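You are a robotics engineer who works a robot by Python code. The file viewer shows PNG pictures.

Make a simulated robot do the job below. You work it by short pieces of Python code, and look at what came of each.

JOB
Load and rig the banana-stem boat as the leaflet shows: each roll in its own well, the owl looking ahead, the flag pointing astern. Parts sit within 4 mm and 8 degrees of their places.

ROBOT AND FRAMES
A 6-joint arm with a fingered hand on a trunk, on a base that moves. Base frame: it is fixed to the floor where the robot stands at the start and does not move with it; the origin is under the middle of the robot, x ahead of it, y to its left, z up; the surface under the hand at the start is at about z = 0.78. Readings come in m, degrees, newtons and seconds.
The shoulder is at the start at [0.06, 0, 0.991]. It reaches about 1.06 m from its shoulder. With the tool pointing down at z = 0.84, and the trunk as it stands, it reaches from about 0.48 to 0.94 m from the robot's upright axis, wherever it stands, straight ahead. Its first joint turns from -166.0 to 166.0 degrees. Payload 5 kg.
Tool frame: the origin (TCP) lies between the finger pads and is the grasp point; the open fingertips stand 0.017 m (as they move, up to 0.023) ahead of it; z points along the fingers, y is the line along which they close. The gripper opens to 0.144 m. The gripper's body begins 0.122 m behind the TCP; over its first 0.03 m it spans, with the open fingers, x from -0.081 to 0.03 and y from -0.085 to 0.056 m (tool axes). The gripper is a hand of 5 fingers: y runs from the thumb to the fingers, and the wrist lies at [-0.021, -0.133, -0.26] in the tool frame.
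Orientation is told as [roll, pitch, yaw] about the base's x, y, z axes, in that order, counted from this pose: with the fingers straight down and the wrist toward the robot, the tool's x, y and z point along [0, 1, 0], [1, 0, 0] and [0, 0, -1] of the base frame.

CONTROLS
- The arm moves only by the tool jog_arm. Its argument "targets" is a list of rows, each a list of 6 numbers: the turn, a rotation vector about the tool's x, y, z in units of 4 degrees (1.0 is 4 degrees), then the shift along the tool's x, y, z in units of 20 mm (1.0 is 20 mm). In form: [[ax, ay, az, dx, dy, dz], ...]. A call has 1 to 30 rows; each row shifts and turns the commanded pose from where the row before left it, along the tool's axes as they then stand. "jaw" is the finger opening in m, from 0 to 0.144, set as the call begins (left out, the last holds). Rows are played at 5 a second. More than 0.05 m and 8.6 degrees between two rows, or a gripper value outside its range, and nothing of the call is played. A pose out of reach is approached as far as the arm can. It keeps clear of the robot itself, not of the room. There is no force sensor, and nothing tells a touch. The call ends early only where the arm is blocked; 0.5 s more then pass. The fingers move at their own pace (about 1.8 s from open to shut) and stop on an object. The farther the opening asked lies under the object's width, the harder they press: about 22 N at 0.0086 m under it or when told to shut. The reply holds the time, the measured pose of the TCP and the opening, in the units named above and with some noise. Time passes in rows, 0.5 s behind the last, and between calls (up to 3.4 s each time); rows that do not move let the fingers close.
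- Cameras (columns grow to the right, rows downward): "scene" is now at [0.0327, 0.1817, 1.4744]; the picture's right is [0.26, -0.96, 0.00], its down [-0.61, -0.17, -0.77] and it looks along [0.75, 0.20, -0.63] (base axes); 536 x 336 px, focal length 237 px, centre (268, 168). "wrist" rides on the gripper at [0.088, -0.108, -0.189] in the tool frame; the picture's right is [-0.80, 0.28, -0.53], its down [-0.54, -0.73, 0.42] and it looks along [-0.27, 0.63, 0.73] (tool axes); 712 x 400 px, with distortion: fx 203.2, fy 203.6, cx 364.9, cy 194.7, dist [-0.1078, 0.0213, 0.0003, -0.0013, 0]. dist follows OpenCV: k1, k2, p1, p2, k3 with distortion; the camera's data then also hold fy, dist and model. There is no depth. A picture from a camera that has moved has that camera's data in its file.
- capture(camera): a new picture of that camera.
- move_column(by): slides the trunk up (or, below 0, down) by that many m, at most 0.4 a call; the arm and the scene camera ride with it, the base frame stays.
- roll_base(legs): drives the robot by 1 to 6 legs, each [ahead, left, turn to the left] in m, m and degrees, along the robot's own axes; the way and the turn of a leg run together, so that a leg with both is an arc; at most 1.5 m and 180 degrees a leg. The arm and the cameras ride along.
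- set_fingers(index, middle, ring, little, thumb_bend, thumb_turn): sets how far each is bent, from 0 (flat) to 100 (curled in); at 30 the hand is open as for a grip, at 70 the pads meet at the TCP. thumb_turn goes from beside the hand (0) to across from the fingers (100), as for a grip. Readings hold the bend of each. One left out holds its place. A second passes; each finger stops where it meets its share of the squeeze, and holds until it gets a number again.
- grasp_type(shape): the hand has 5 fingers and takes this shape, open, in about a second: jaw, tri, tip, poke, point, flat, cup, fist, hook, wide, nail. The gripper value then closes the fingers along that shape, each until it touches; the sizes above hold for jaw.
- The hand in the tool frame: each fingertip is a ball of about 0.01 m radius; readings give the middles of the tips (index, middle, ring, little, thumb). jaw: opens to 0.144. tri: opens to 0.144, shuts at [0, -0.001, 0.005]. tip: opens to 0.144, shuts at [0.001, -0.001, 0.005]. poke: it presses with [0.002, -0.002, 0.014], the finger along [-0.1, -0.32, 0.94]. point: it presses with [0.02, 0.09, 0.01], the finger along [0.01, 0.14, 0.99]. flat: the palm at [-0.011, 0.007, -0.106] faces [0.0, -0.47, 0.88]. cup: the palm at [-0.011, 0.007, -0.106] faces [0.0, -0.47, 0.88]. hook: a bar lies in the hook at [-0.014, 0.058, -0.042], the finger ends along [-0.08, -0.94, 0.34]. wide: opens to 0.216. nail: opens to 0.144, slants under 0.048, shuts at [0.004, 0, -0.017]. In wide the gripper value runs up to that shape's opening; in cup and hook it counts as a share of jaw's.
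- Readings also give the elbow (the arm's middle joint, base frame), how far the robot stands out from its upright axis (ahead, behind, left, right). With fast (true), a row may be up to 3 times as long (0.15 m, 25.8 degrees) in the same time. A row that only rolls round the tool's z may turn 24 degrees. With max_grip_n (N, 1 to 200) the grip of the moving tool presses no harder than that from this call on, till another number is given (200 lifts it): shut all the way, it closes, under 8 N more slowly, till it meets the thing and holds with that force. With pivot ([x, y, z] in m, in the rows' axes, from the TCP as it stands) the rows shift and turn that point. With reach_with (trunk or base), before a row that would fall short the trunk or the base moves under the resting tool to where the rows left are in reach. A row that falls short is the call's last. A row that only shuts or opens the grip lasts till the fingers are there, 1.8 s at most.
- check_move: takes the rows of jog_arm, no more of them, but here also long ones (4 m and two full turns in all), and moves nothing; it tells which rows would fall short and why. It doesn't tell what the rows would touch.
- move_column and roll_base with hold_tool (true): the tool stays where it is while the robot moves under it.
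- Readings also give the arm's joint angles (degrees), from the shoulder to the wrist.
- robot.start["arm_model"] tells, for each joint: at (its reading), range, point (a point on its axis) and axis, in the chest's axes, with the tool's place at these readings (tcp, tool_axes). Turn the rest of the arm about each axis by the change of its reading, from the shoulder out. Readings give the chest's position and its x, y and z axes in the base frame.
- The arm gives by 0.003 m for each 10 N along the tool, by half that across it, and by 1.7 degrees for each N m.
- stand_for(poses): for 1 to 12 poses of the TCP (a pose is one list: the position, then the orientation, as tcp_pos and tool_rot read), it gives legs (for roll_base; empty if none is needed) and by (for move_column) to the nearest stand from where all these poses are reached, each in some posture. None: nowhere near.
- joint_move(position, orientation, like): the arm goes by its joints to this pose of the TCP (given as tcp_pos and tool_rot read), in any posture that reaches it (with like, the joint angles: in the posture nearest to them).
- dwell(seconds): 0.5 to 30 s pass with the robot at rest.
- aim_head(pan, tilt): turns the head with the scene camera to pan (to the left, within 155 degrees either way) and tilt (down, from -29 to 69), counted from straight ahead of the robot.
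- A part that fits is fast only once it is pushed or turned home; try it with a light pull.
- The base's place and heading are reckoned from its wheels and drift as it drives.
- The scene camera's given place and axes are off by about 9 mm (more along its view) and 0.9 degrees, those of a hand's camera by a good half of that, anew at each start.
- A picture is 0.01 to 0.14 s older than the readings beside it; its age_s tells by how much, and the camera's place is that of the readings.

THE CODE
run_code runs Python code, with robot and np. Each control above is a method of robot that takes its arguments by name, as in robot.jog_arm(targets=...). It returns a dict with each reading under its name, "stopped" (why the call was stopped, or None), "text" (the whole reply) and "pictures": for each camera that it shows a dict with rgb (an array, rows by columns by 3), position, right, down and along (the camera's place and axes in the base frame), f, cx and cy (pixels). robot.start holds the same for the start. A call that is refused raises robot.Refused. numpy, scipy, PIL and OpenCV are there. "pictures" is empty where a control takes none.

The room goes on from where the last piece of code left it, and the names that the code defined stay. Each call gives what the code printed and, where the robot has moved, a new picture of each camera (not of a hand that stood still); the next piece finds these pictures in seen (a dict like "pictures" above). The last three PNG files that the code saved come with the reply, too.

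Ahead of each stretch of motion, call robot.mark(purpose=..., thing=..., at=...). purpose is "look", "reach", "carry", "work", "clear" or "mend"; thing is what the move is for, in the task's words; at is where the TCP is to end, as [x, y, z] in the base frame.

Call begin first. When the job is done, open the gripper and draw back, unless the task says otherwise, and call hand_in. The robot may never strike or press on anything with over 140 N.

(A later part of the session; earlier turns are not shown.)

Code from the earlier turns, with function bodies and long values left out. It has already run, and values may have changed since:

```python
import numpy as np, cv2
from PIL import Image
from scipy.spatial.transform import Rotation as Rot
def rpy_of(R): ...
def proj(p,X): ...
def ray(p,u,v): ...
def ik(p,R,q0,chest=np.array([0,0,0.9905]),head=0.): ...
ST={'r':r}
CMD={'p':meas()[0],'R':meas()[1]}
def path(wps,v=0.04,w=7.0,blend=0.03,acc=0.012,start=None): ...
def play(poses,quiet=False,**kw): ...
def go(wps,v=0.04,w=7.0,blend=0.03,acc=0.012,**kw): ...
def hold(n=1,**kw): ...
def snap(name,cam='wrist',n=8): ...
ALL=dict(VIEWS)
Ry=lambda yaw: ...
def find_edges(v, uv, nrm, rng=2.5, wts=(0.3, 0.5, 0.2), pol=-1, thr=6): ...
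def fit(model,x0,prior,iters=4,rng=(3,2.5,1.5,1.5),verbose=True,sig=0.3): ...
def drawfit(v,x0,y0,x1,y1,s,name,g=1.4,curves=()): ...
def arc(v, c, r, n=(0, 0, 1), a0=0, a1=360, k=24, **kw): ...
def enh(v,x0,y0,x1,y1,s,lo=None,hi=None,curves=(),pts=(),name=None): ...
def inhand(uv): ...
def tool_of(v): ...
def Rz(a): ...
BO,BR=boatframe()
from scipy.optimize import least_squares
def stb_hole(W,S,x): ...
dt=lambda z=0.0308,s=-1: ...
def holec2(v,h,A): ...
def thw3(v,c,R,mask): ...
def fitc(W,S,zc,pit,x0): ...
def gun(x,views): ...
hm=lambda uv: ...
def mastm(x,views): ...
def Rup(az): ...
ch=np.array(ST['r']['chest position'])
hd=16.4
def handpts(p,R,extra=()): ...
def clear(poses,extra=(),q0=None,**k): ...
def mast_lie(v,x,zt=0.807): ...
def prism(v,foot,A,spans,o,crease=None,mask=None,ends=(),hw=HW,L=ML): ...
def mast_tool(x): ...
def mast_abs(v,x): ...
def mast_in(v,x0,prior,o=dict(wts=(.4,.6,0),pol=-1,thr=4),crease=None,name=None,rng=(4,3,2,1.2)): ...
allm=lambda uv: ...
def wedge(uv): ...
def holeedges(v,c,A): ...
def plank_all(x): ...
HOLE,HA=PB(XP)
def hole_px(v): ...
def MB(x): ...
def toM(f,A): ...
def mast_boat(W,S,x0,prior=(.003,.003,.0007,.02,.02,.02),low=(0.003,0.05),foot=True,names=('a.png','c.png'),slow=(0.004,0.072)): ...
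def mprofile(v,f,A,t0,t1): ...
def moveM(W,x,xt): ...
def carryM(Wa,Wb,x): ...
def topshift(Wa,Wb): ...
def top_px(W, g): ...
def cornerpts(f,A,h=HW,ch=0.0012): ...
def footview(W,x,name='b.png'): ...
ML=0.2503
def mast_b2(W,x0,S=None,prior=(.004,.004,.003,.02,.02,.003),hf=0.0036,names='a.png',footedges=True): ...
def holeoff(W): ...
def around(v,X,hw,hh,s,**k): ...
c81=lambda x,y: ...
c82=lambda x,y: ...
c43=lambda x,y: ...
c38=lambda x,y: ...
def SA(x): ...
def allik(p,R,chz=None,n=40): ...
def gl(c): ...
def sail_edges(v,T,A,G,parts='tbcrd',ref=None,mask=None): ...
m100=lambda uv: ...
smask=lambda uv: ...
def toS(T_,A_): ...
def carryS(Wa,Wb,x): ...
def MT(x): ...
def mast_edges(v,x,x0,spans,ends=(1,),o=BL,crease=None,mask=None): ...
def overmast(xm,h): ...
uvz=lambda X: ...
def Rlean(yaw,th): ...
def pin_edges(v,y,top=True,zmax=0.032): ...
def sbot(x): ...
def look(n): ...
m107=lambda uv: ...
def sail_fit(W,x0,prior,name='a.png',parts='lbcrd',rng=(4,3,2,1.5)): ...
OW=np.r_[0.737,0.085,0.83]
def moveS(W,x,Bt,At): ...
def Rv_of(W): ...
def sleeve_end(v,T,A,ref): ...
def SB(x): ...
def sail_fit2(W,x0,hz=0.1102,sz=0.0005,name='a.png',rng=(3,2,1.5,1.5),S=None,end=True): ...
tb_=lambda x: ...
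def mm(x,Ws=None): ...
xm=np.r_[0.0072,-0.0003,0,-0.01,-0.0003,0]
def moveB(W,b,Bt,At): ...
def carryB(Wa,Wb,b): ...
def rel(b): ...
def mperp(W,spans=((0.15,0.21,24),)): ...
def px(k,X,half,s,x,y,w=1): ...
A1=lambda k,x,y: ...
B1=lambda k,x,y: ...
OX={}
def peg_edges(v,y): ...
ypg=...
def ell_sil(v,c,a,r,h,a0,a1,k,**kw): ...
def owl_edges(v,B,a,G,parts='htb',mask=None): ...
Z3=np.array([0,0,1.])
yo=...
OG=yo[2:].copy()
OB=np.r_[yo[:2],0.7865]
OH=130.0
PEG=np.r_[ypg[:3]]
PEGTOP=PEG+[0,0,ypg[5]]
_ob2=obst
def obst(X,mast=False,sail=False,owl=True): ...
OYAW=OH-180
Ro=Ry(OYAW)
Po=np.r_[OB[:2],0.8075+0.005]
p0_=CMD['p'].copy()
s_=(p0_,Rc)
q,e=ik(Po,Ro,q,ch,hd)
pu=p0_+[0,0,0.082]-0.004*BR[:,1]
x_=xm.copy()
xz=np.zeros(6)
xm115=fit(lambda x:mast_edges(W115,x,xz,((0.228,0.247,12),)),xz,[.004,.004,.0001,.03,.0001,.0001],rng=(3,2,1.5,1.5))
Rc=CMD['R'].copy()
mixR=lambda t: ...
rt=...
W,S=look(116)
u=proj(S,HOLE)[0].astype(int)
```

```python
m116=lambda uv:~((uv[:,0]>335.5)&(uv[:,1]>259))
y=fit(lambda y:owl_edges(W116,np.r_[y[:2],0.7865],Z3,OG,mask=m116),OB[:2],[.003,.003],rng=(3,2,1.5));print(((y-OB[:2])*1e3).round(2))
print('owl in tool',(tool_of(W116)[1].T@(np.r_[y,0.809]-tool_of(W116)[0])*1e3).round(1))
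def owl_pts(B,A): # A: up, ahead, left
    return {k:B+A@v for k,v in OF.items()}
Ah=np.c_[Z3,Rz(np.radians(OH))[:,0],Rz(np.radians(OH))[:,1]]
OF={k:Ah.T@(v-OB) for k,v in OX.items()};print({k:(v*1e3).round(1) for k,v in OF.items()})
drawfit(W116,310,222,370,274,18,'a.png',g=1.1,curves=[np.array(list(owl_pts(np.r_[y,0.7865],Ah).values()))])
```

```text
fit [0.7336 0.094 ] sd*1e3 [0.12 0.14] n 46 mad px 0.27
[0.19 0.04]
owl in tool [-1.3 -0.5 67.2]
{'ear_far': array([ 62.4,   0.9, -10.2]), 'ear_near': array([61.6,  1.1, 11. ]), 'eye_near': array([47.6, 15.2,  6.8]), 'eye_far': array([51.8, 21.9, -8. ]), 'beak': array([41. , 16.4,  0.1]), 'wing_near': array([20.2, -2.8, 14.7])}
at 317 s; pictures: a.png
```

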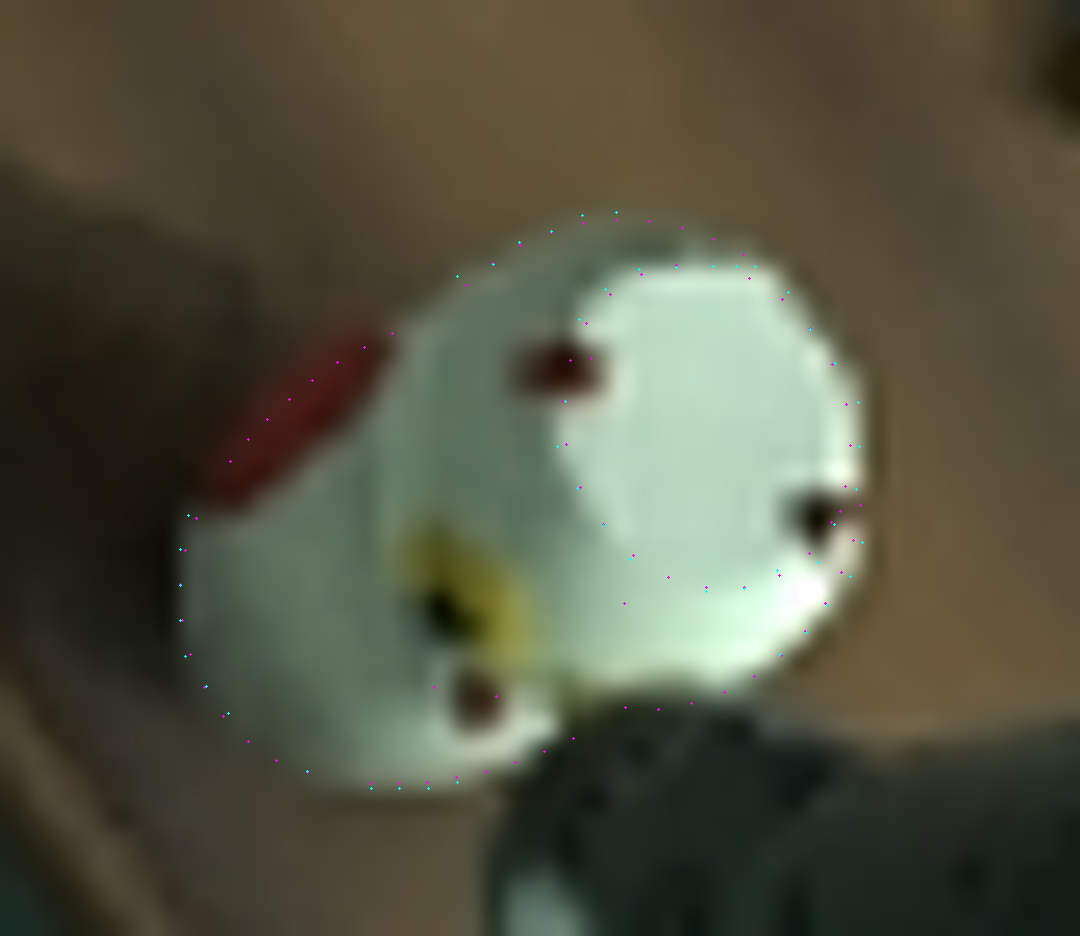

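```python
Pg=CMD['p']+Ro@np.r_[-0.0011,-0.0017,0.0615]
robot.mark(purpose='reach',thing='owl',at=Pg.round(4).tolist())
go([(Pg,Ro)],v=0.016,acc=0.005)
W117a=snap('W117a')
hold(1,jaw=0.0,max_grip_n=10)
W,S=look(117)
print((np.array(ST['r']['fingertips'])[[0,1,4]]*1e3).round(1))
Image.fromarray(np.hstack([enh(W117a,325,195,395,275,9),enh(W,325,195,395,275,9)])).save('a.png')
u=proj(S,OW)[0].astype(int);Image.fromarray(enh(S,u[0]-25,u[1]-30,u[0]+35,u[1]+20,16)).save('b.png')
```

```text
t 318.3 tcp [0.7332, 0.0934, 0.8123] rot [0.0, -0.2, -50.0] w 0.0559 stop None | cmd [0.7315 0.0946 0.813 ] [  0.   0. -50.] 
 q [-7.9, 11.9, 0.0, 121.8, -66.4, 56.1, 95.6] tips [[0.0122, 0.0379, 0.006], [-0.0124, 0.0379, 0.0042], [-0.0362, -0.0099, -0.0775], [-0.0517, -0.0125, -0.0877], [-0.0001, -0.0391, 0.0036]] bend [54.0, 55.0, 95.0, 96.0, 55.0, 100.0] chest [0.1773, -0.0127, 0.9911]
t 320.0 tcp [0.7331, 0.0934, 0.8127] rot [0.0, -0.2, -50.0] w 0.025 stop None | cmd [0.7315 0.0946 0.813 ] [  0.   0. -50.] 
 q [-7.9, 11.8, 0.0, 121.8, -66.4, 56.1, 95.5] tips [[0.0122, 0.0196, 0.0062], [-0.0124, 0.0219, 0.0058], [-0.0366, -0.0096, -0.0806], [-0.0511, -0.0115, -0.0908], [0.0, -0.0266, 0.0038]] bend [64.0, 63.0, 96.0, 98.0, 62.0, 100.0] chest [0.1773, -0.0127, 0.9911]
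W117 no reloc
true-cmd [1.3 0.2 0.6] [-0.26 -0.11  0.06]
[[ 12.2  19.6   6.2]
 [-12.4  21.9   5.8]
 [  0.  -26.6   3.8]]
at 320 s; pictures: scene, wrist, a.png, b.png
```

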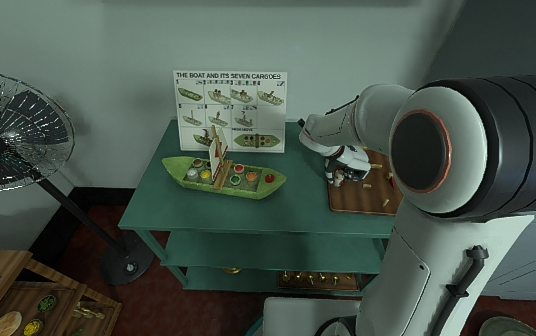

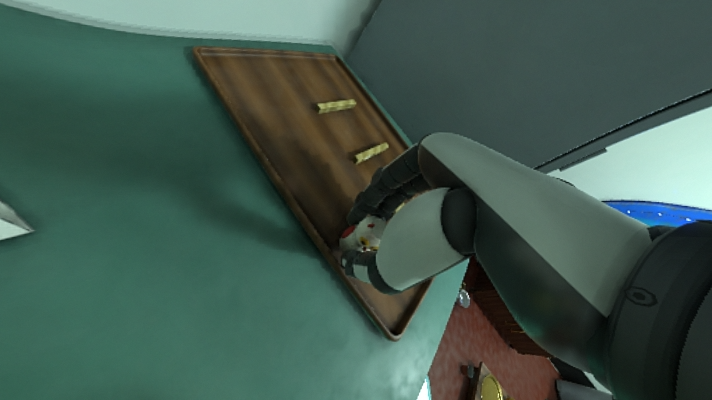

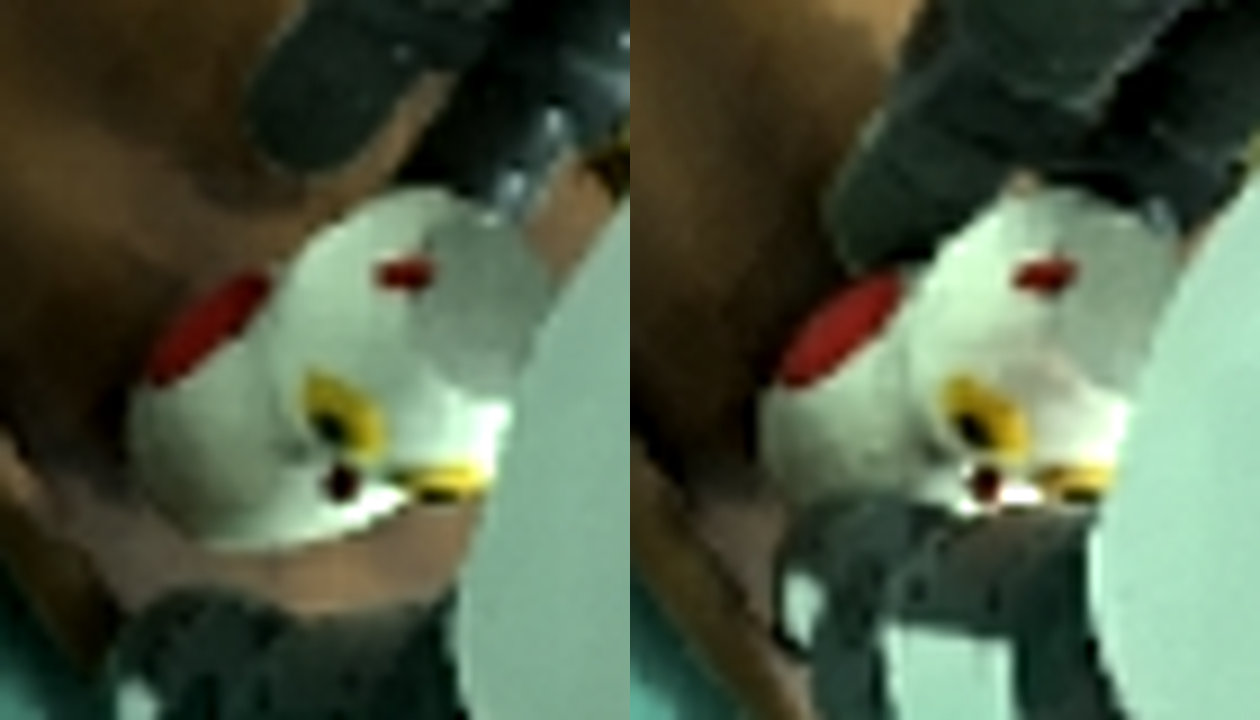

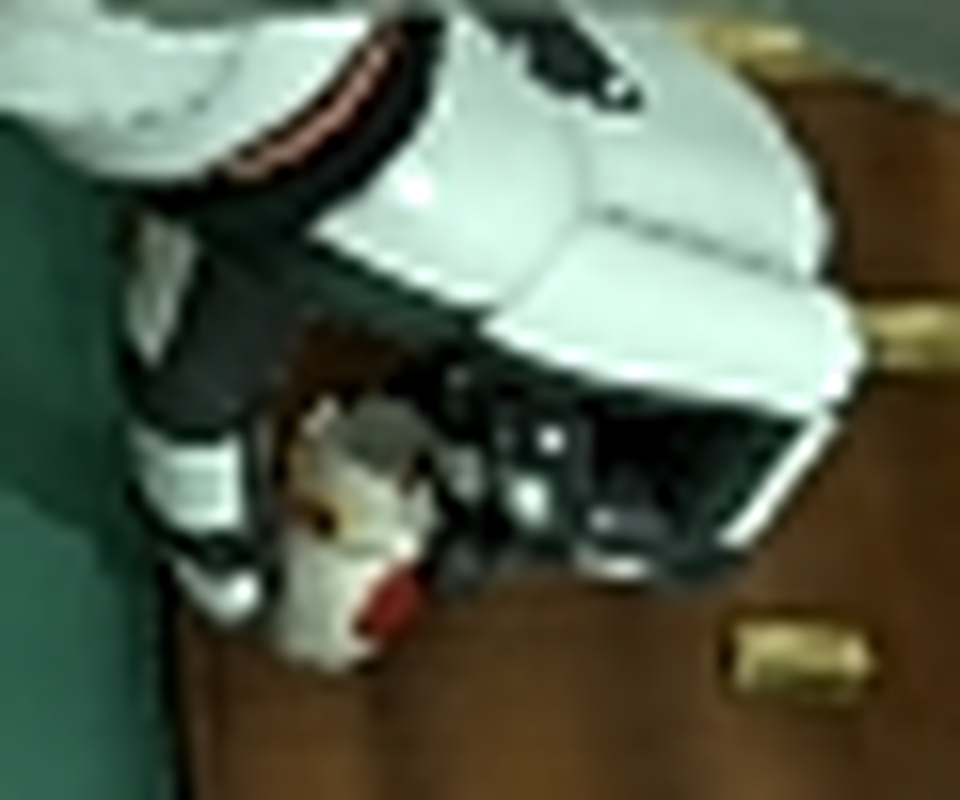

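```python
from scipy.ndimage import gaussian_filter as gf
def cblob(v,uv0,kind,rad):
    x0,y0=np.round(uv0).astype(int);h=int(rad+2);A=v['rgbf'][y0-h:y0+h,x0-h:x0+h];Y,X=np.mgrid[y0-h:y0+h,x0-h:x0+h]+0.5
    A=np.stack([gf(A[...,i],0.5) for i in range(3)],-1);s=A.sum(2)+15
    I={'red':(A[...,0]-A[...,1])/s,'yellow':((A[...,0]+A[...,1])/2-A[...,2])/s}[kind]
    c=np.array(uv0,float)
    for it in range(4):
        m=np.hypot(X-c[0],Y-c[1])<=rad;lo_,hi_=np.percentile(I[m],15),I[m].max();w=np.clip(I-(lo_+0.4*(hi_-lo_)),0,0.45*(hi_-lo_))*m;c=np.array([(w*X).sum(),(w*Y).sum()])/w.sum()
    return c
OFE={'wing':('red',9,np.array([325+208/9,195+328/9]),0.0202),'ear':('red',4.5,np.array([325+405/9,195+274/9]),0.060),'eye':('yellow',6.5,np.array([325+342/9,195+418/9]),0.048),'beak':('red',2.8,np.array([325+342/9,195+484/9]),0.0415)}
mo=lambda uv:(uv[:,0]<378)&~((uv[:,0]>366)&(uv[:,1]>245))&~((uv[:,0]>369)&(uv[:,1]<222))
y=fit(lambda y:owl_edges(W117a,np.r_[y[:2],0.7865],Z3,OG,mask=mo),OB[:2],[.003,.003],rng=(3,2,1.5));print(((y-OB[:2])*1e3).round(2))
B117=np.r_[y,0.7865];pa,Ra=tool_of(W117a);print('in tool',(Ra.T@(B117-pa)*1e3).round(2),pa)
OP={}
for k,(kind,rad,u0,hz) in OFE.items():
    u=cblob(W117a,u0,kind,rad);d=ray(W117a,*u);X=W117a['position']+d*(0.7865+hz-W117a['position'][2])/d[2];OP[k]=Ah.T@(X-B117);print(k,u.round(2),(OP[k]*1e3).round(1))
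def OWt(W,y): # foot in the tool frame, turn about tool axes from the pose at the pick
    p,R=tool_of(W);return p+R@y[:3],R@Rot.from_rotvec(y[3:6]).as_matrix()@(Ra.T@Ah)
yo0=np.r_[Ra.T@(B117-pa),0,0,0]
def owl_track(W,y0,name='a.png',sz=0.0004):
    y=y0.copy()
    for it in range(2):
        B,A=OWt(W,y);obs={k:cblob(W,proj(W,B+A@OP[k])[0],*OFE[k][:2]) for k in OP}
        mk=lambda uv:(uv[:,0]<346)&(uv[:,1]<250)&(uv[:,1]>238)|((uv[:,0]>355)&(uv[:,0]<366)&(uv[:,1]<230))
        ms=lambda y:owl_edges(W,OWt(W,y)[0],OWt(W,y)[1][:,0],OG,'hb')
        E=[]
        for m in ms(y):
            uv_=proj(W,m['P']);t=proj(W,m['P']+1e-4*m['T'])-uv_;n=np.c_[t[:,1],-t[:,0]];n/=np.linalg.norm(n,axis=1)[:,None];n*=np.sign((n*(proj(W,m['P']+1e-4*m['O'])-uv_)).sum(1))[:,None]
            e,ok,st=find_edges(W,uv_,n,2,wts=(0,0,1),pol=-1,thr=5);E.append((e,n,ok&mk(uv_)))
        def f(z):
            B,A=OWt(W,z)
            return np.r_[np.concatenate([proj(W,B+A@OP[k])[0]-obs[k] for k in OP])/0.25,np.concatenate([((proj(W,m['P'])-e)*n).sum(1)[ok] for m,(e,n,ok) in zip(ms(z),E)])/0.6,(z-y0)/[.003,.003,sz,.05,.05,.1]]
        s=least_squares(f,y,loss='soft_l1',x_scale=[.001]*3+[.02]*3);y=s.x
    B,A=OWt(W,y);sd=np.sqrt(np.diag(np.linalg.inv(s.jac.T@s.jac)))
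    print(W['name'],'foot in tool',(y[:3]*1e3).round(2),'turn',np.degrees(y[3:]).round(2),'sd',(sd[:2]*1e3).round(2),np.degrees(sd[3:]).round(1),'res',(s.fun[:8]*.25).round(2))
    if name:
        fit.M=ms(y);fit.E=[(W,e[ok]) for e,n,ok in E]+[(W,np.array(list(obs.values())))];drawfit(W,325,200,395,270,14,name,g=1.5,curves=[np.array([B+A@v for v in OP.values()])])
    return y
y117a=owl_track(W117a,yo0,None);y117=owl_track(W117,yo0)
```

```text
fit [0.733  0.0942] sd*1e3 [0.11 0.16] n 22 mad px 0.15
[-0.44  0.22]
in tool [-0.25  0.32 26.79] [0.7329 0.0947 0.8133]
wing [347.74 231.22] [ 20.2  -2.6 -15.7]
ear [370.14 225.64] [ 60.    1.5 -10.5]
eye [363.29 241.25] [48.  13.4 -6.5]
beak [363.04 248.8 ] [41.5 17.4 -1.1]
W117a foot in tool [-0.21  0.46 26.8 ] turn [-0.14  0.04 -0.15] sd [0.37 0.55] [0.5 0.4 0.9] res [-0.01 -0.06 -0.01  0.03  0.01  0.01  0.01 -0.01]
W117 foot in tool [-0.4   0.76 26.74] turn [ 0.41  0.76 -3.11] sd [0.38 0.56] [0.5 0.4 1.1] res [-0.12  0.02 -0.03  0.01  0.2  -0.01 -0.2  -0.06]
at 320 s; pictures: a.png
```

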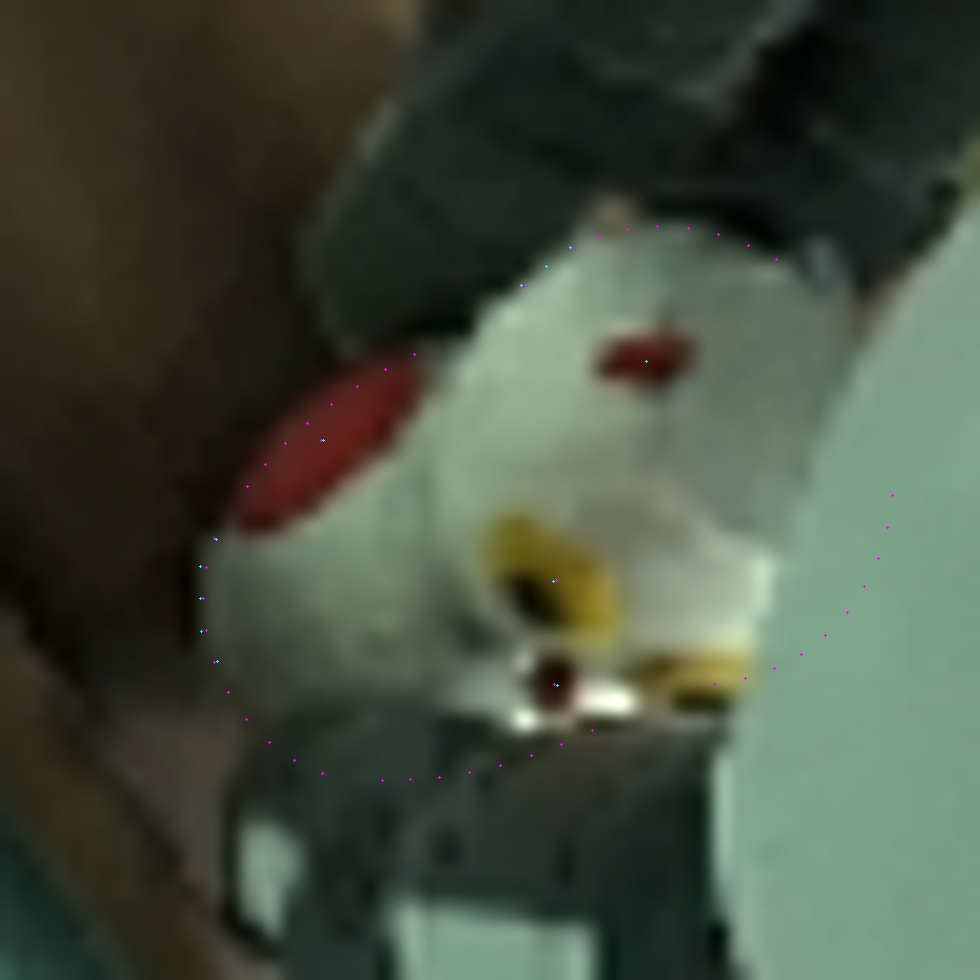

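```python
AO=np.c_[Z3,BR[:,0],BR[:,1]]
def moveO(W,y,Bt,At,base=None):
    B,A=OWt(W,y);D=At@A.T
    return CMD['p']+(Bt-B)+(D-np.eye(3))@(tool_of(W)[0]-B),D@CMD['R']
Ph,Rh=moveO(W117,y117,PEGTOP+[0,0,0.018],AO);print(Ph,rpy_of(Rh))
Rc=CMD['R'].copy();mixR=lambda t:Rot.from_rotvec(t*Rot.from_matrix(Rh@Rc.T).as_rotvec()).as_matrix()@Rc
p0_=CMD['p'].copy()
car=path([(p0_+[0,0,0.06],Rc,0.014),(np.r_[0.70,0.17,0.92],mixR(.45)),(Ph+[0.002,-0.005,0.022],Rh),(Ph,Rh,0.01)],v=0.04,w=7.5,blend=0.03,acc=0.008)
clear(car[::2]+car[-1:],[[0,0,0.027]],mast=True,owl=False);print(len(car),np.degrees(Rot.from_matrix(Rh@Rc.T).as_rotvec()))
```

```text
[0.6374 0.3132 0.8986] [-0.7302 -0.4397 94.311 ]
0 [ 0.73 -0.12] 0.819 [ -8.  11. 122. -66.  57.  95.]  | hand table 0.013 | wrist boat 0.163 | part table 0.002
1 [ 0.73 -0.12] 0.845 [ -8.   9. 121. -64.  59.  90.]  | hand table 0.039 | wrist boat 0.185 | part table 0.028
2 [ 0.73 -0.12] 0.866 [ -8.   6. 120. -63.  61.  86.]  | hand table 0.060 | wrist boat 0.203 | part table 0.049
3 [ 0.73 -0.11] 0.879 [ -8.   3. 122. -62.  58.  81.]  | hand table 0.073 | wrist boat 0.214 | part table 0.062
4 [ 0.72 -0.09] 0.888 [ -8.  -1. 125. -59.  49.  72.]  | hand table 0.082 | wrist boat 0.223 | part table 0.071
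5 [ 0.72 -0.08] 0.899 [ -6.  -5. 128. -52.  39.  58.]  | hand table 0.093 | wrist boat 0.235 | part table 0.082
6 [ 0.72 -0.06] 0.909 [ -4.  -8. 129. -36.  30.  35.]  | hand table 0.103 | wrist shelf 0.235 | part table 0.092
7 [ 0.72 -0.04] 0.919 [ -2.  -9. 129. -12.  27.   1.]  | hand table 0.113 | wrist shelf 0.228 | part table 0.102
8 [ 0.72 -0.01] 0.92 [ -1.  -9. 128.  10.  29. -34.]  | hand boat 0.100 | wrist shelf 0.225 | part table 0.103
9 [0.71 0.02] 0.92 [ -0.  -6. 126.  24.  35. -61.]  | hand boat 0.088 | wrist shelf 0.218 | part boat 0.082
10 [0.71 0.04] 0.92 [ -1.  -3. 123.  29.  44. -81.]  | hand boat 0.072 | wrist shelf 0.208 | part boat 0.063
11 [0.71 0.07] 0.92 [ -2.   1. 118.  29.  54. -96.]  | hand boat 0.063 | wrist shelf 0.198 | part boat 0.052
12 [0.7 0.1] 0.921 [  -4.    5.  114.   27.   62. -108.]  | hand peg 0.057 | wrist shelf 0.189 | part peg 0.047
13 [0.7  0.11] 0.919 [  -5.    7.  111.   25.   67. -114.]  | hand peg 0.052 | wrist shelf 0.187 | part peg 0.041
14 [0.7  0.12] 0.904 [  -5.    8.  112.   26.   65. -115.]  | hand peg 0.036 | wrist shelf 0.201 | part peg 0.025
15 [0.7  0.12] 0.899 [  -6.    9.  112.   27.   64. -115.]  | hand peg 0.031 | wrist boat 0.207 | part peg 0.020
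30 [ -0.6753  -0.9031 144.3048]
at 320 s; pictures: none, as the robot has not moved
```

```python
robot.mark(purpose='carry',thing='owl',at=[float(Ph[0]),float(Ph[1]),0.868])
play(car)
W,S=look(118)
print((np.array(ST['r']['fingertips'])[[0,1,4]]*1e3).round(1))
y118=owl_track(W118,y117)
def relO(W,y):
    B,A=OWt(W,y);a=BR.T@A[:,0];h=BR.T@A[:,1];print('foot-peg top',(BR.T@(B-PEGTOP)*1e3).round(2),'lean',np.degrees(a[:2]).round(2),'heading',np.degrees(np.arctan2(h[1],h[0])).round(1))
relO(W118,y118)
an=np.linspace(0,2*np.pi,30);ring=lambda c,r:np.c_[c[0]+r*np.cos(an),c[1]+r*np.sin(an),np.full(30,c[2])]
Image.fromarray(enh(W,305,205,385,275,13,curves=[ring(PEG,ypg[3]),ring(PEG,ypg[4])])).save('b.png')
u=proj(S,PEG)[0].astype(int);Image.fromarray(enh(S,u[0]-25,u[1]-35,u[0]+25,u[1]+15,18)).save('c.png')
```

```text
t 326.5 tcp [0.6403, 0.3112, 0.897] rot [-0.9, -0.3, 94.3] w 0.026 stop None | cmd [0.6374 0.3132 0.8986] [-0.7 -0.4 94.3] 
 q [-5.6, 9.0, 0.0, 111.8, 27.2, 64.4, -115.2] tips [[0.0114, 0.019, 0.0051], [-0.0119, 0.0211, 0.0042], [-0.0359, -0.0057, -0.0938], [-0.0524, -0.008, -0.1002], [0.0, -0.0266, 0.0038]] bend [65.0, 64.0, 100.0, 100.0, 61.0, 100.0] chest [0.1772, -0.0125, 0.9911]
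true-cmd [ 4.7 -1.5 -2.5] [-0.04 -0.12 -0.05]
[[ 11.4  19.    5.1]
 [-11.9  21.1   4.2]
 [  0.  -26.6   3.8]]
W118 foot in tool [-1.18  0.06 26.73] turn [ 0.75 -0.08 -2.26] sd [0.48 0.55] [0.6 0.5 1.1] res [-0.51  0.01  0.06  0.09  0.05 -0.19 -0.09  0.04]
foot-peg top [ 2.99  3.89 14.89] lean [-0.67 -0.83] heading -1.0
at 327 s; pictures: scene, wrist, a.png, b.png, c.png
```

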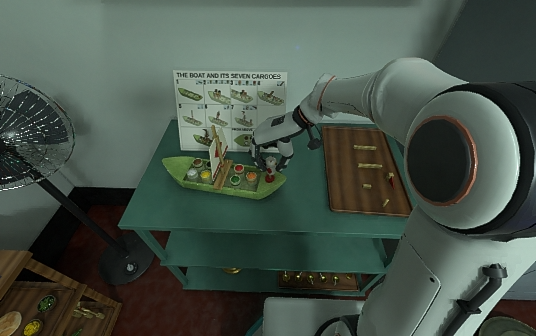

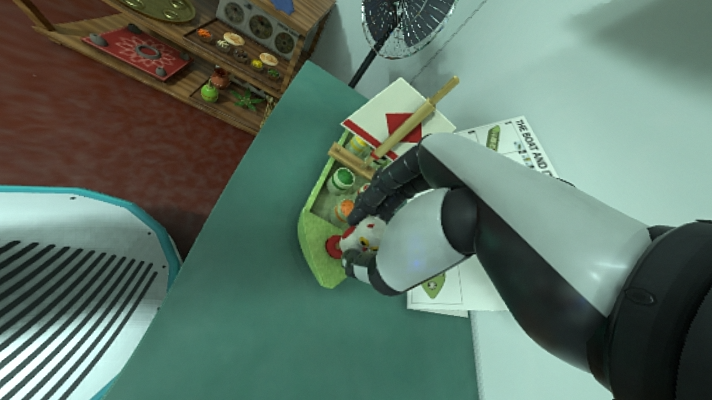

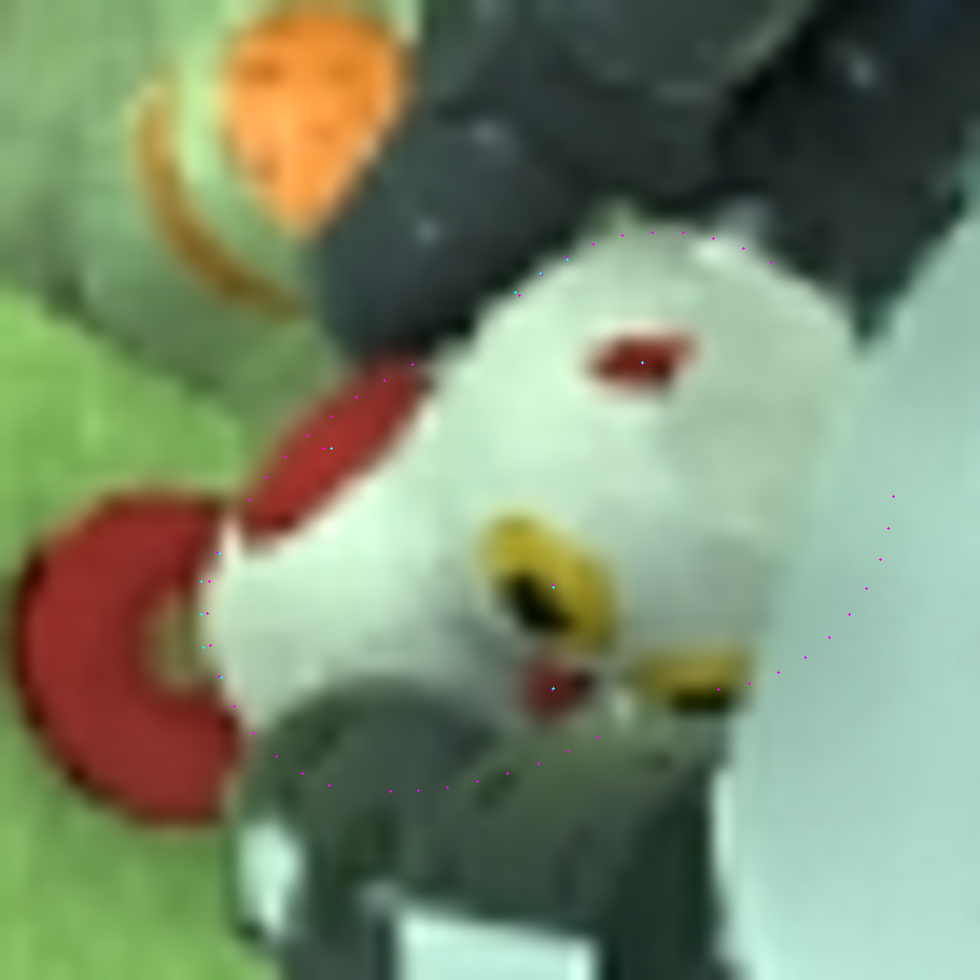

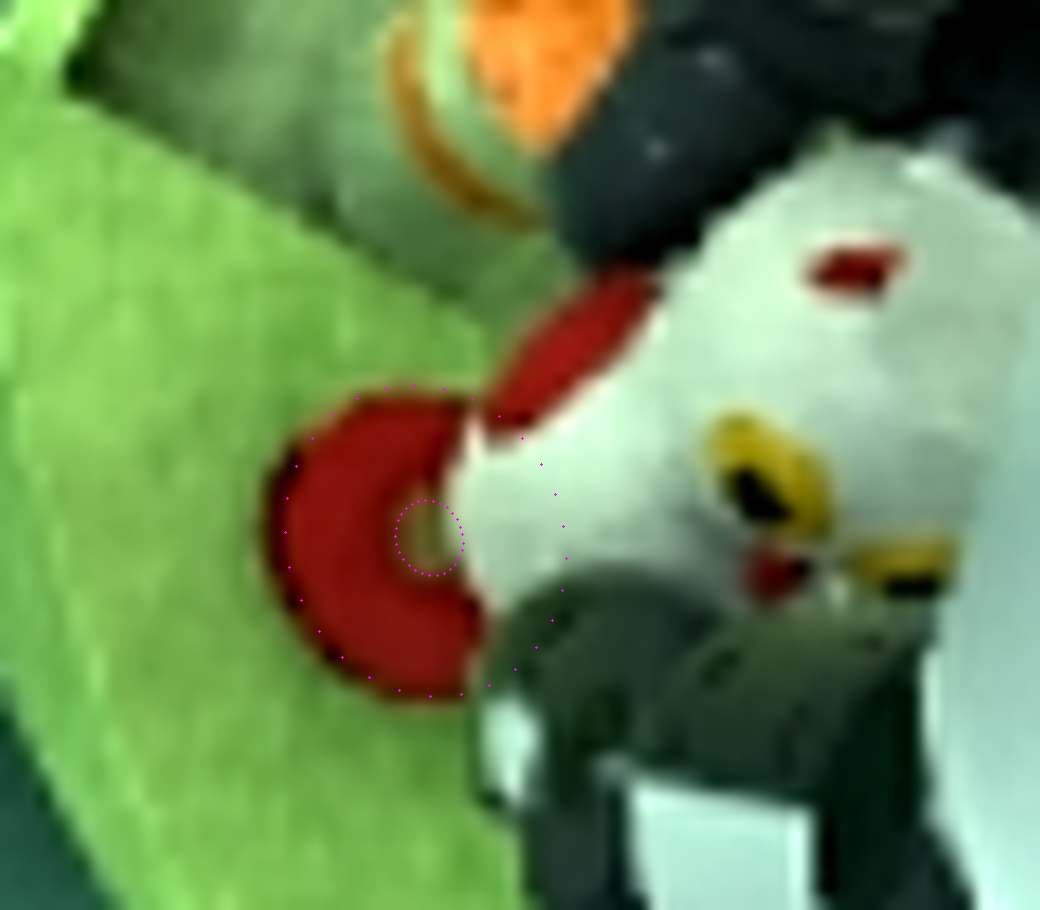

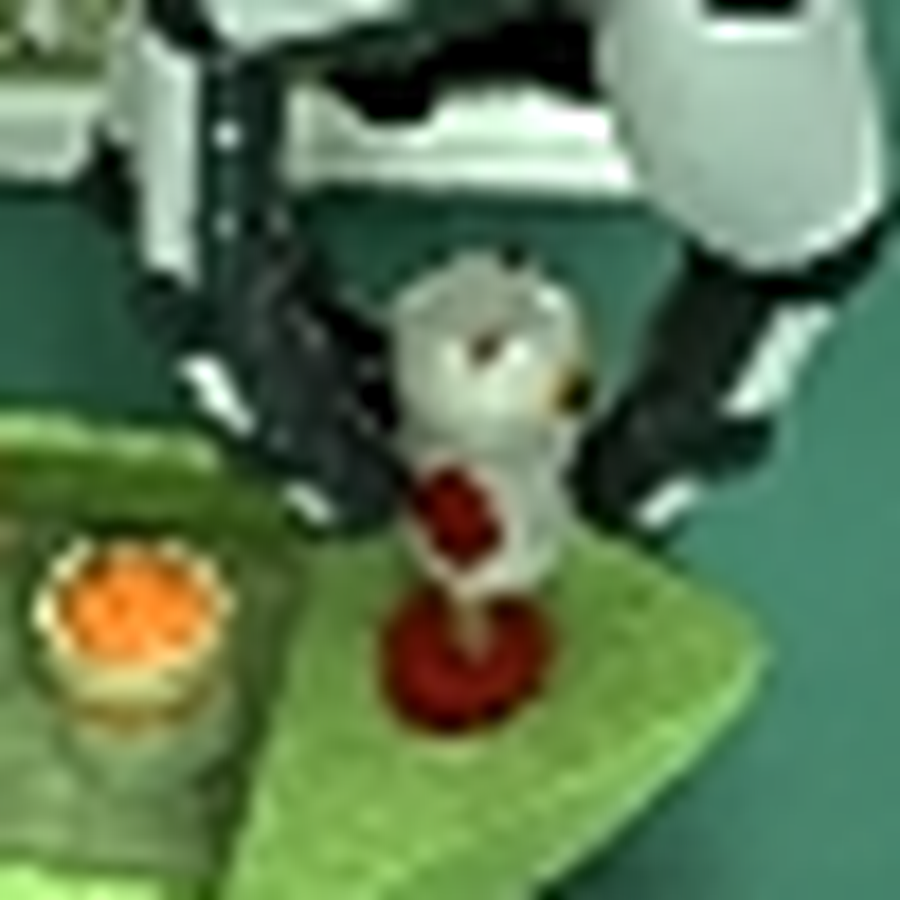

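```python
def disc_off(W,a0=-70,a1=70):
    def m(y):
        c=PEG+np.r_[y,0];return [arc(W,c,ypg[3],a0=a0,a1=a1,k=24,o={'wts':(1,0,0),'pol':-1,'thr':10},mask=lambda uv:uv[:,0]<340)]
    y=fit(m,[0,0],[.002,.002],rng=(1.5,1.5),verbose=False);print('disc seen off by',(BR.T@np.r_[y,0]*1e3).round(2),(fit.sd*1e3).round(2));return np.r_[y,0]
do=disc_off(W118)
ym=(y117+2*y118)/3
P,R=moveO(W118,ym,PEGTOP+0.5*do+[0,0,0.0035],AO)
go([(P+[0,0,0.004],R),(P,R,0.003)],v=0.006,w=1,acc=0.002,blend=0.003)
W,S=look(119)
print((np.array(ST['r']['fingertips'])[[0,1,4]]*1e3).round(1))
y119=owl_track(W119,y118,None);relO(W119,y119);do=disc_off(W119)
Image.fromarray(enh(W,305,205,385,275,13,curves=[ring(PEG,ypg[3])])).save('b.png')
u=proj(S,PEG)[0].astype(int);Image.fromarray(enh(S,u[0]-18,u[1]-28,u[0]+18,u[1]+10,24)).save('c.png')
```

```text
disc seen off by [-0.88 -0.35  0.  ] [0.21 0.14]
t 327.6 tcp [0.6362, 0.3135, 0.8852] rot [0.0, -0.8, 95.1] w 0.026 stop None | cmd [0.6335 0.3156 0.8872] [-0.1 -1.  95. ] 
 q [-5.6, 10.2, 0.0, 112.3, 28.3, 64.2, -117.0] tips [[0.0114, 0.019, 0.0051], [-0.0119, 0.0211, 0.0042], [-0.0359, -0.0057, -0.0938], [-0.0524, -0.008, -0.1002], [0.0, -0.0266, 0.0038]] bend [65.0, 64.0, 100.0, 100.0, 61.0, 100.0] chest [0.1773, -0.0124, 0.991]
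true-cmd [ 4.5 -1.9 -3.1] [-0.24  0.06  0.03]
[[ 11.4  19.    5.1]
 [-11.9  21.1   4.2]
 [  0.  -26.6   3.8]]
W119 foot in tool [-1.3  -0.17 26.72] turn [ 0.99 -0.22 -2.16] sd [0.46 0.55] [0.5 0.5 1.1] res [-0.38 -0.    0.04  0.04  0.08 -0.15 -0.11  0.08]
foot-peg top [ 0.47 -0.14  2.92] lean [-0.54 -0.2 ] heading -0.3
disc seen off by [-0.81  0.16  0.  ] [0.21 0.25]
at 328 s; pictures: scene, wrist, b.png, c.png
```

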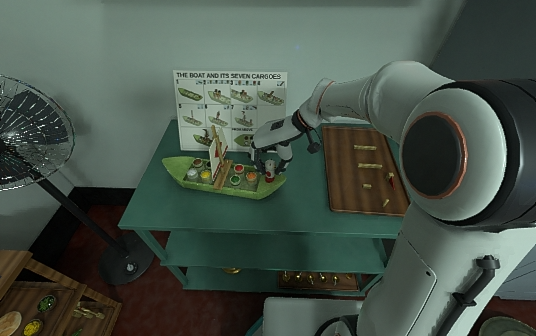

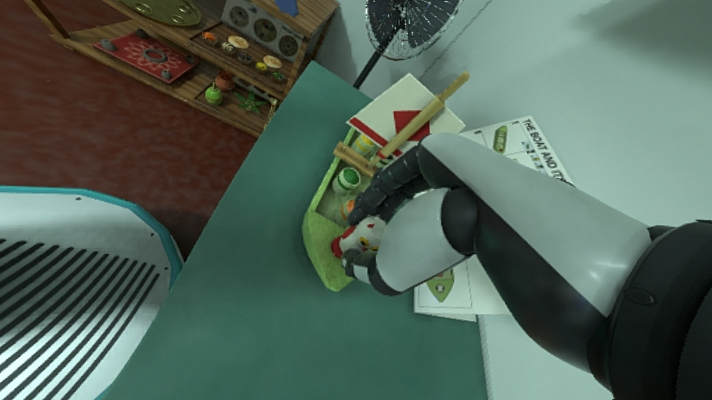

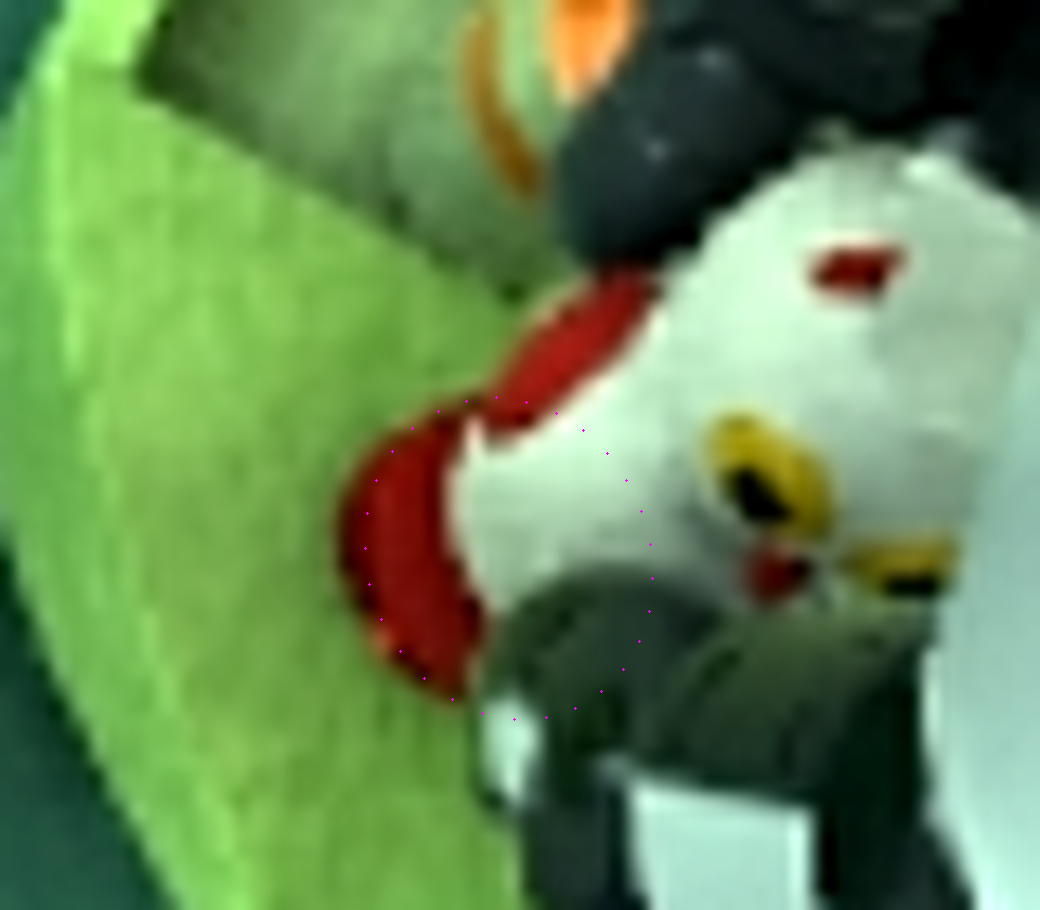

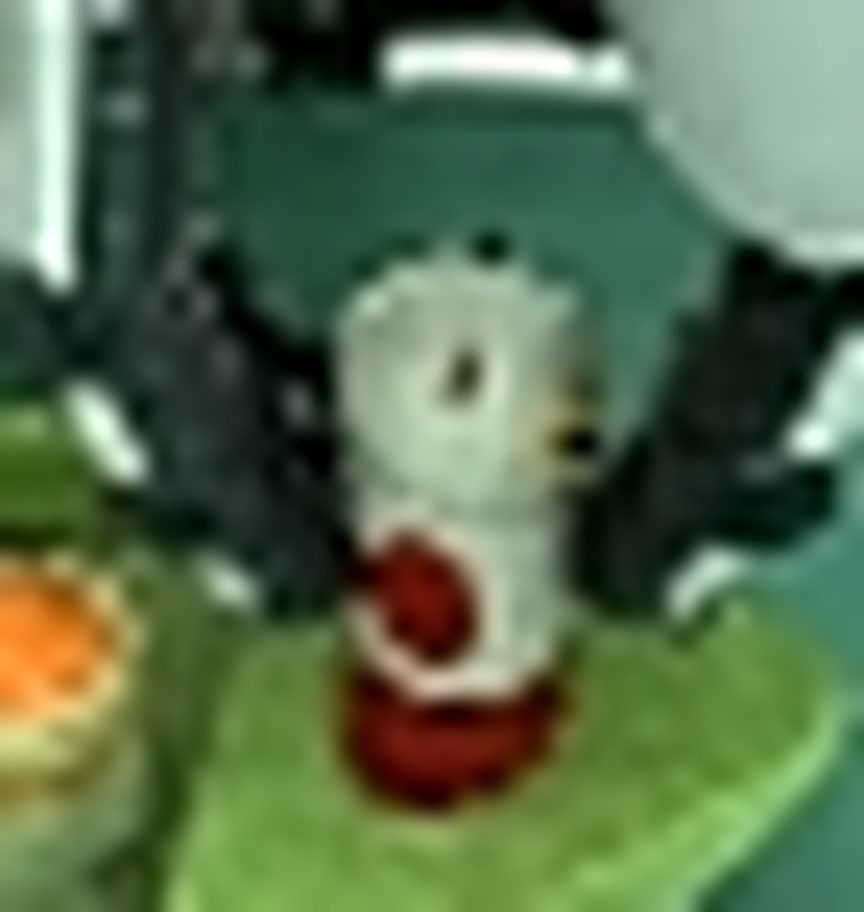

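```python
P=CMD['p']+BR@np.r_[-0.0006,0.0,0]+[0,0,-0.001];R=CMD['R']
play([(P,R),(P-[0,0,.0014],R),(P-[0,0,.003],R),(P-[0,0,.005],R),(P-[0,0,.007],R)])
W,S=look(120)
print((np.array(ST['r']['fingertips'])[[0,1,4]]*1e3).round(1))
y120=owl_track(W120,y119,'a.png');relO(W120,y120)
```

```text
t 329.0 tcp [0.6356, 0.3134, 0.8778] rot [-0.1, -0.8, 95.1] w 0.0261 stop None | cmd [0.6334 0.3162 0.8792] [-0.1 -1.  95. ] 
 q [-5.9, 10.9, 0.0, 112.6, 29.1, 63.2, -117.4] tips [[0.0114, 0.019, 0.0051], [-0.0119, 0.0211, 0.0042], [-0.0359, -0.0057, -0.0938], [-0.0524, -0.008, -0.1002], [0.0, -0.0266, 0.0038]] bend [65.0, 64.0, 100.0, 100.0, 61.0, 100.0] chest [0.1773, -0.0125, 0.9911]
true-cmd [ 5.3 -0.2 -3. ] [-0.24  0.05  0.03]
[[ 11.4  19.    5.1]
 [-11.9  21.1   4.2]
 [  0.  -26.6   3.8]]
W120 foot in tool [-1.31 -0.22 26.7 ] turn [ 0.97 -0.19 -1.86] sd [0.47 0.54] [0.5 0.5 1.1] res [-0.4   0.01  0.03  0.03  0.07 -0.13 -0.1   0.05]
foot-peg top [-1.65  0.85 -4.96] lean [-0.52 -0.19] heading -0.6
at 329 s; pictures: scene, wrist, a.png
```

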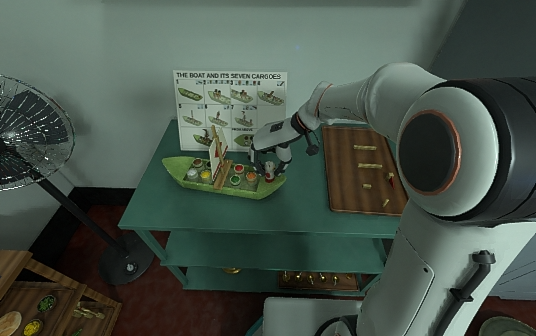

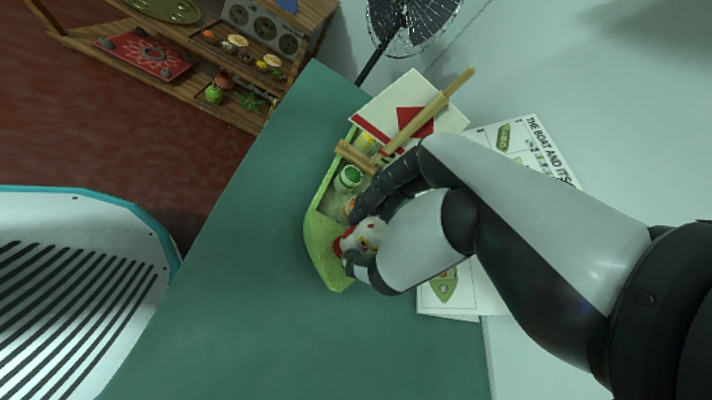

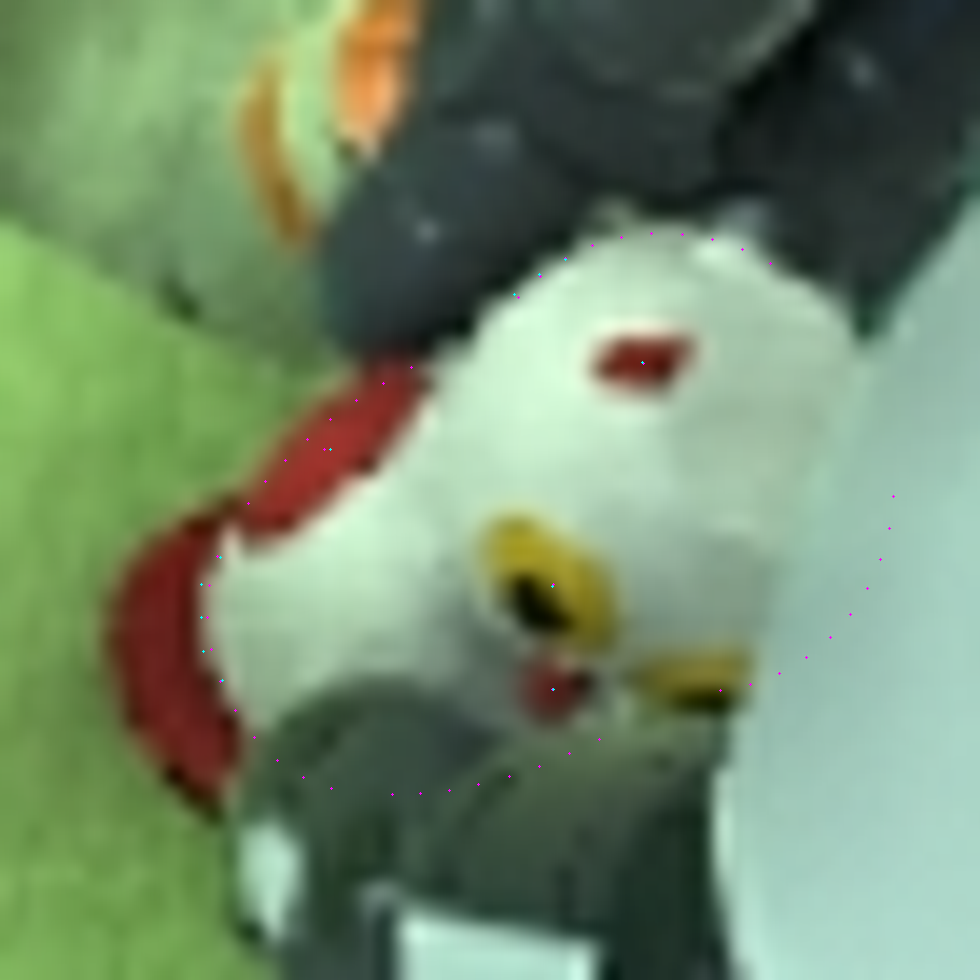

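```python
P=CMD['p']+BR@np.r_[0.0004,-0.0002,0]+[0,0,-0.0095];R=CMD['R']
go([(P,R)],v=0.003,acc=0.002)
W,S=look(121)
print((np.array(ST['r']['fingertips'])[[0,1,4]]*1e3).round(1))
y121=owl_track(W121,y120,'a.png');relO(W121,y121)
FC=np.r_[0.8062,-0.0804,0.805];L_=[]
for k,v in ALL.items():
    if v.get('cam')!='wrist': continue
    u=proj(v,FC)[0];d=np.linalg.norm(v['position']-FC);dirn=(FC-v['position'])/d
    if 20<u[0]<692 and 20<u[1]<380 and dirn@v['along']>0.4 and d<0.36 and not inhand(u[None])[0]: L_.append((k,round(float(d),3),np.round(np.degrees([np.arctan2(-dirn[1],-dirn[0]),np.arcsin(-dirn[2])])).tolist(),'dv' in v))
print(L_)
```

```text
t 330.3 tcp [0.6362, 0.3149, 0.8686] rot [-0.1, -0.8, 95.1] w 0.0262 stop None | cmd [0.6333 0.3158 0.8697] [-0.1 -1.  95. ] 
 q [-5.8, 11.5, 0.0, 113.3, 30.2, 62.2, -118.2] tips [[0.0114, 0.019, 0.0051], [-0.0119, 0.0211, 0.0042], [-0.0359, -0.0057, -0.0938], [-0.0524, -0.008, -0.1002], [0.0, -0.0266, 0.0038]] bend [65.0, 64.0, 100.0, 100.0, 61.0, 100.0] chest [0.1773, -0.0124, 0.991]
true-cmd [ 4.1 -0.7 -1.9] [-0.23  0.02  0.  ]
[[ 11.4  19.    5.1]
 [-11.9  21.1   4.2]
 [  0.  -26.6   3.8]]
W121 foot in tool [-2.12 -0.33 26.7 ] turn [ 1.13 -1.64 -3.81] sd [0.43 0.56] [0.6 0.5 1.1] res [-0.29  0.05  0.24  0.08 -0.   -0.13 -0.13  0.06]
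foot-peg top [ -0.81   0.26 -13.38] lean [-0.69 -1.69] heading 1.3
[('W22', 0.275, [88.0, 65.0], True), ('W23', 0.25, [89.0, 62.0], True), ('W43', 0.226, [154.0, 77.0], True), ('W44', 0.196, [150.0, 75.0], True), ('W45', 0.192, [151.0, 74.0], True), ('W46', 0.192, [152.0, 74.0], True), ('W47', 0.193, [152.0, 74.0], True), ('W48', 0.207, [152.0, 75.0], True), ('W49', 0.187, [153.0, 76.0], True), ('W50', 0.193, [146.0, 75.0], True), ('W53', 0.217, [145.0, 77.0], True), ('W54', 0.192, [134.0, 76.0], True), ('W55', 0.193, [134.0, 76.0], True), ('W81', 0.226, [-153.0, 72.0], True), ('W82', 0.203, [-153.0, 70.0], True), ('W83', 0.24, [-152.0, 73.0], True)]
at 330 s; pictures: scene, wrist, a.png
```

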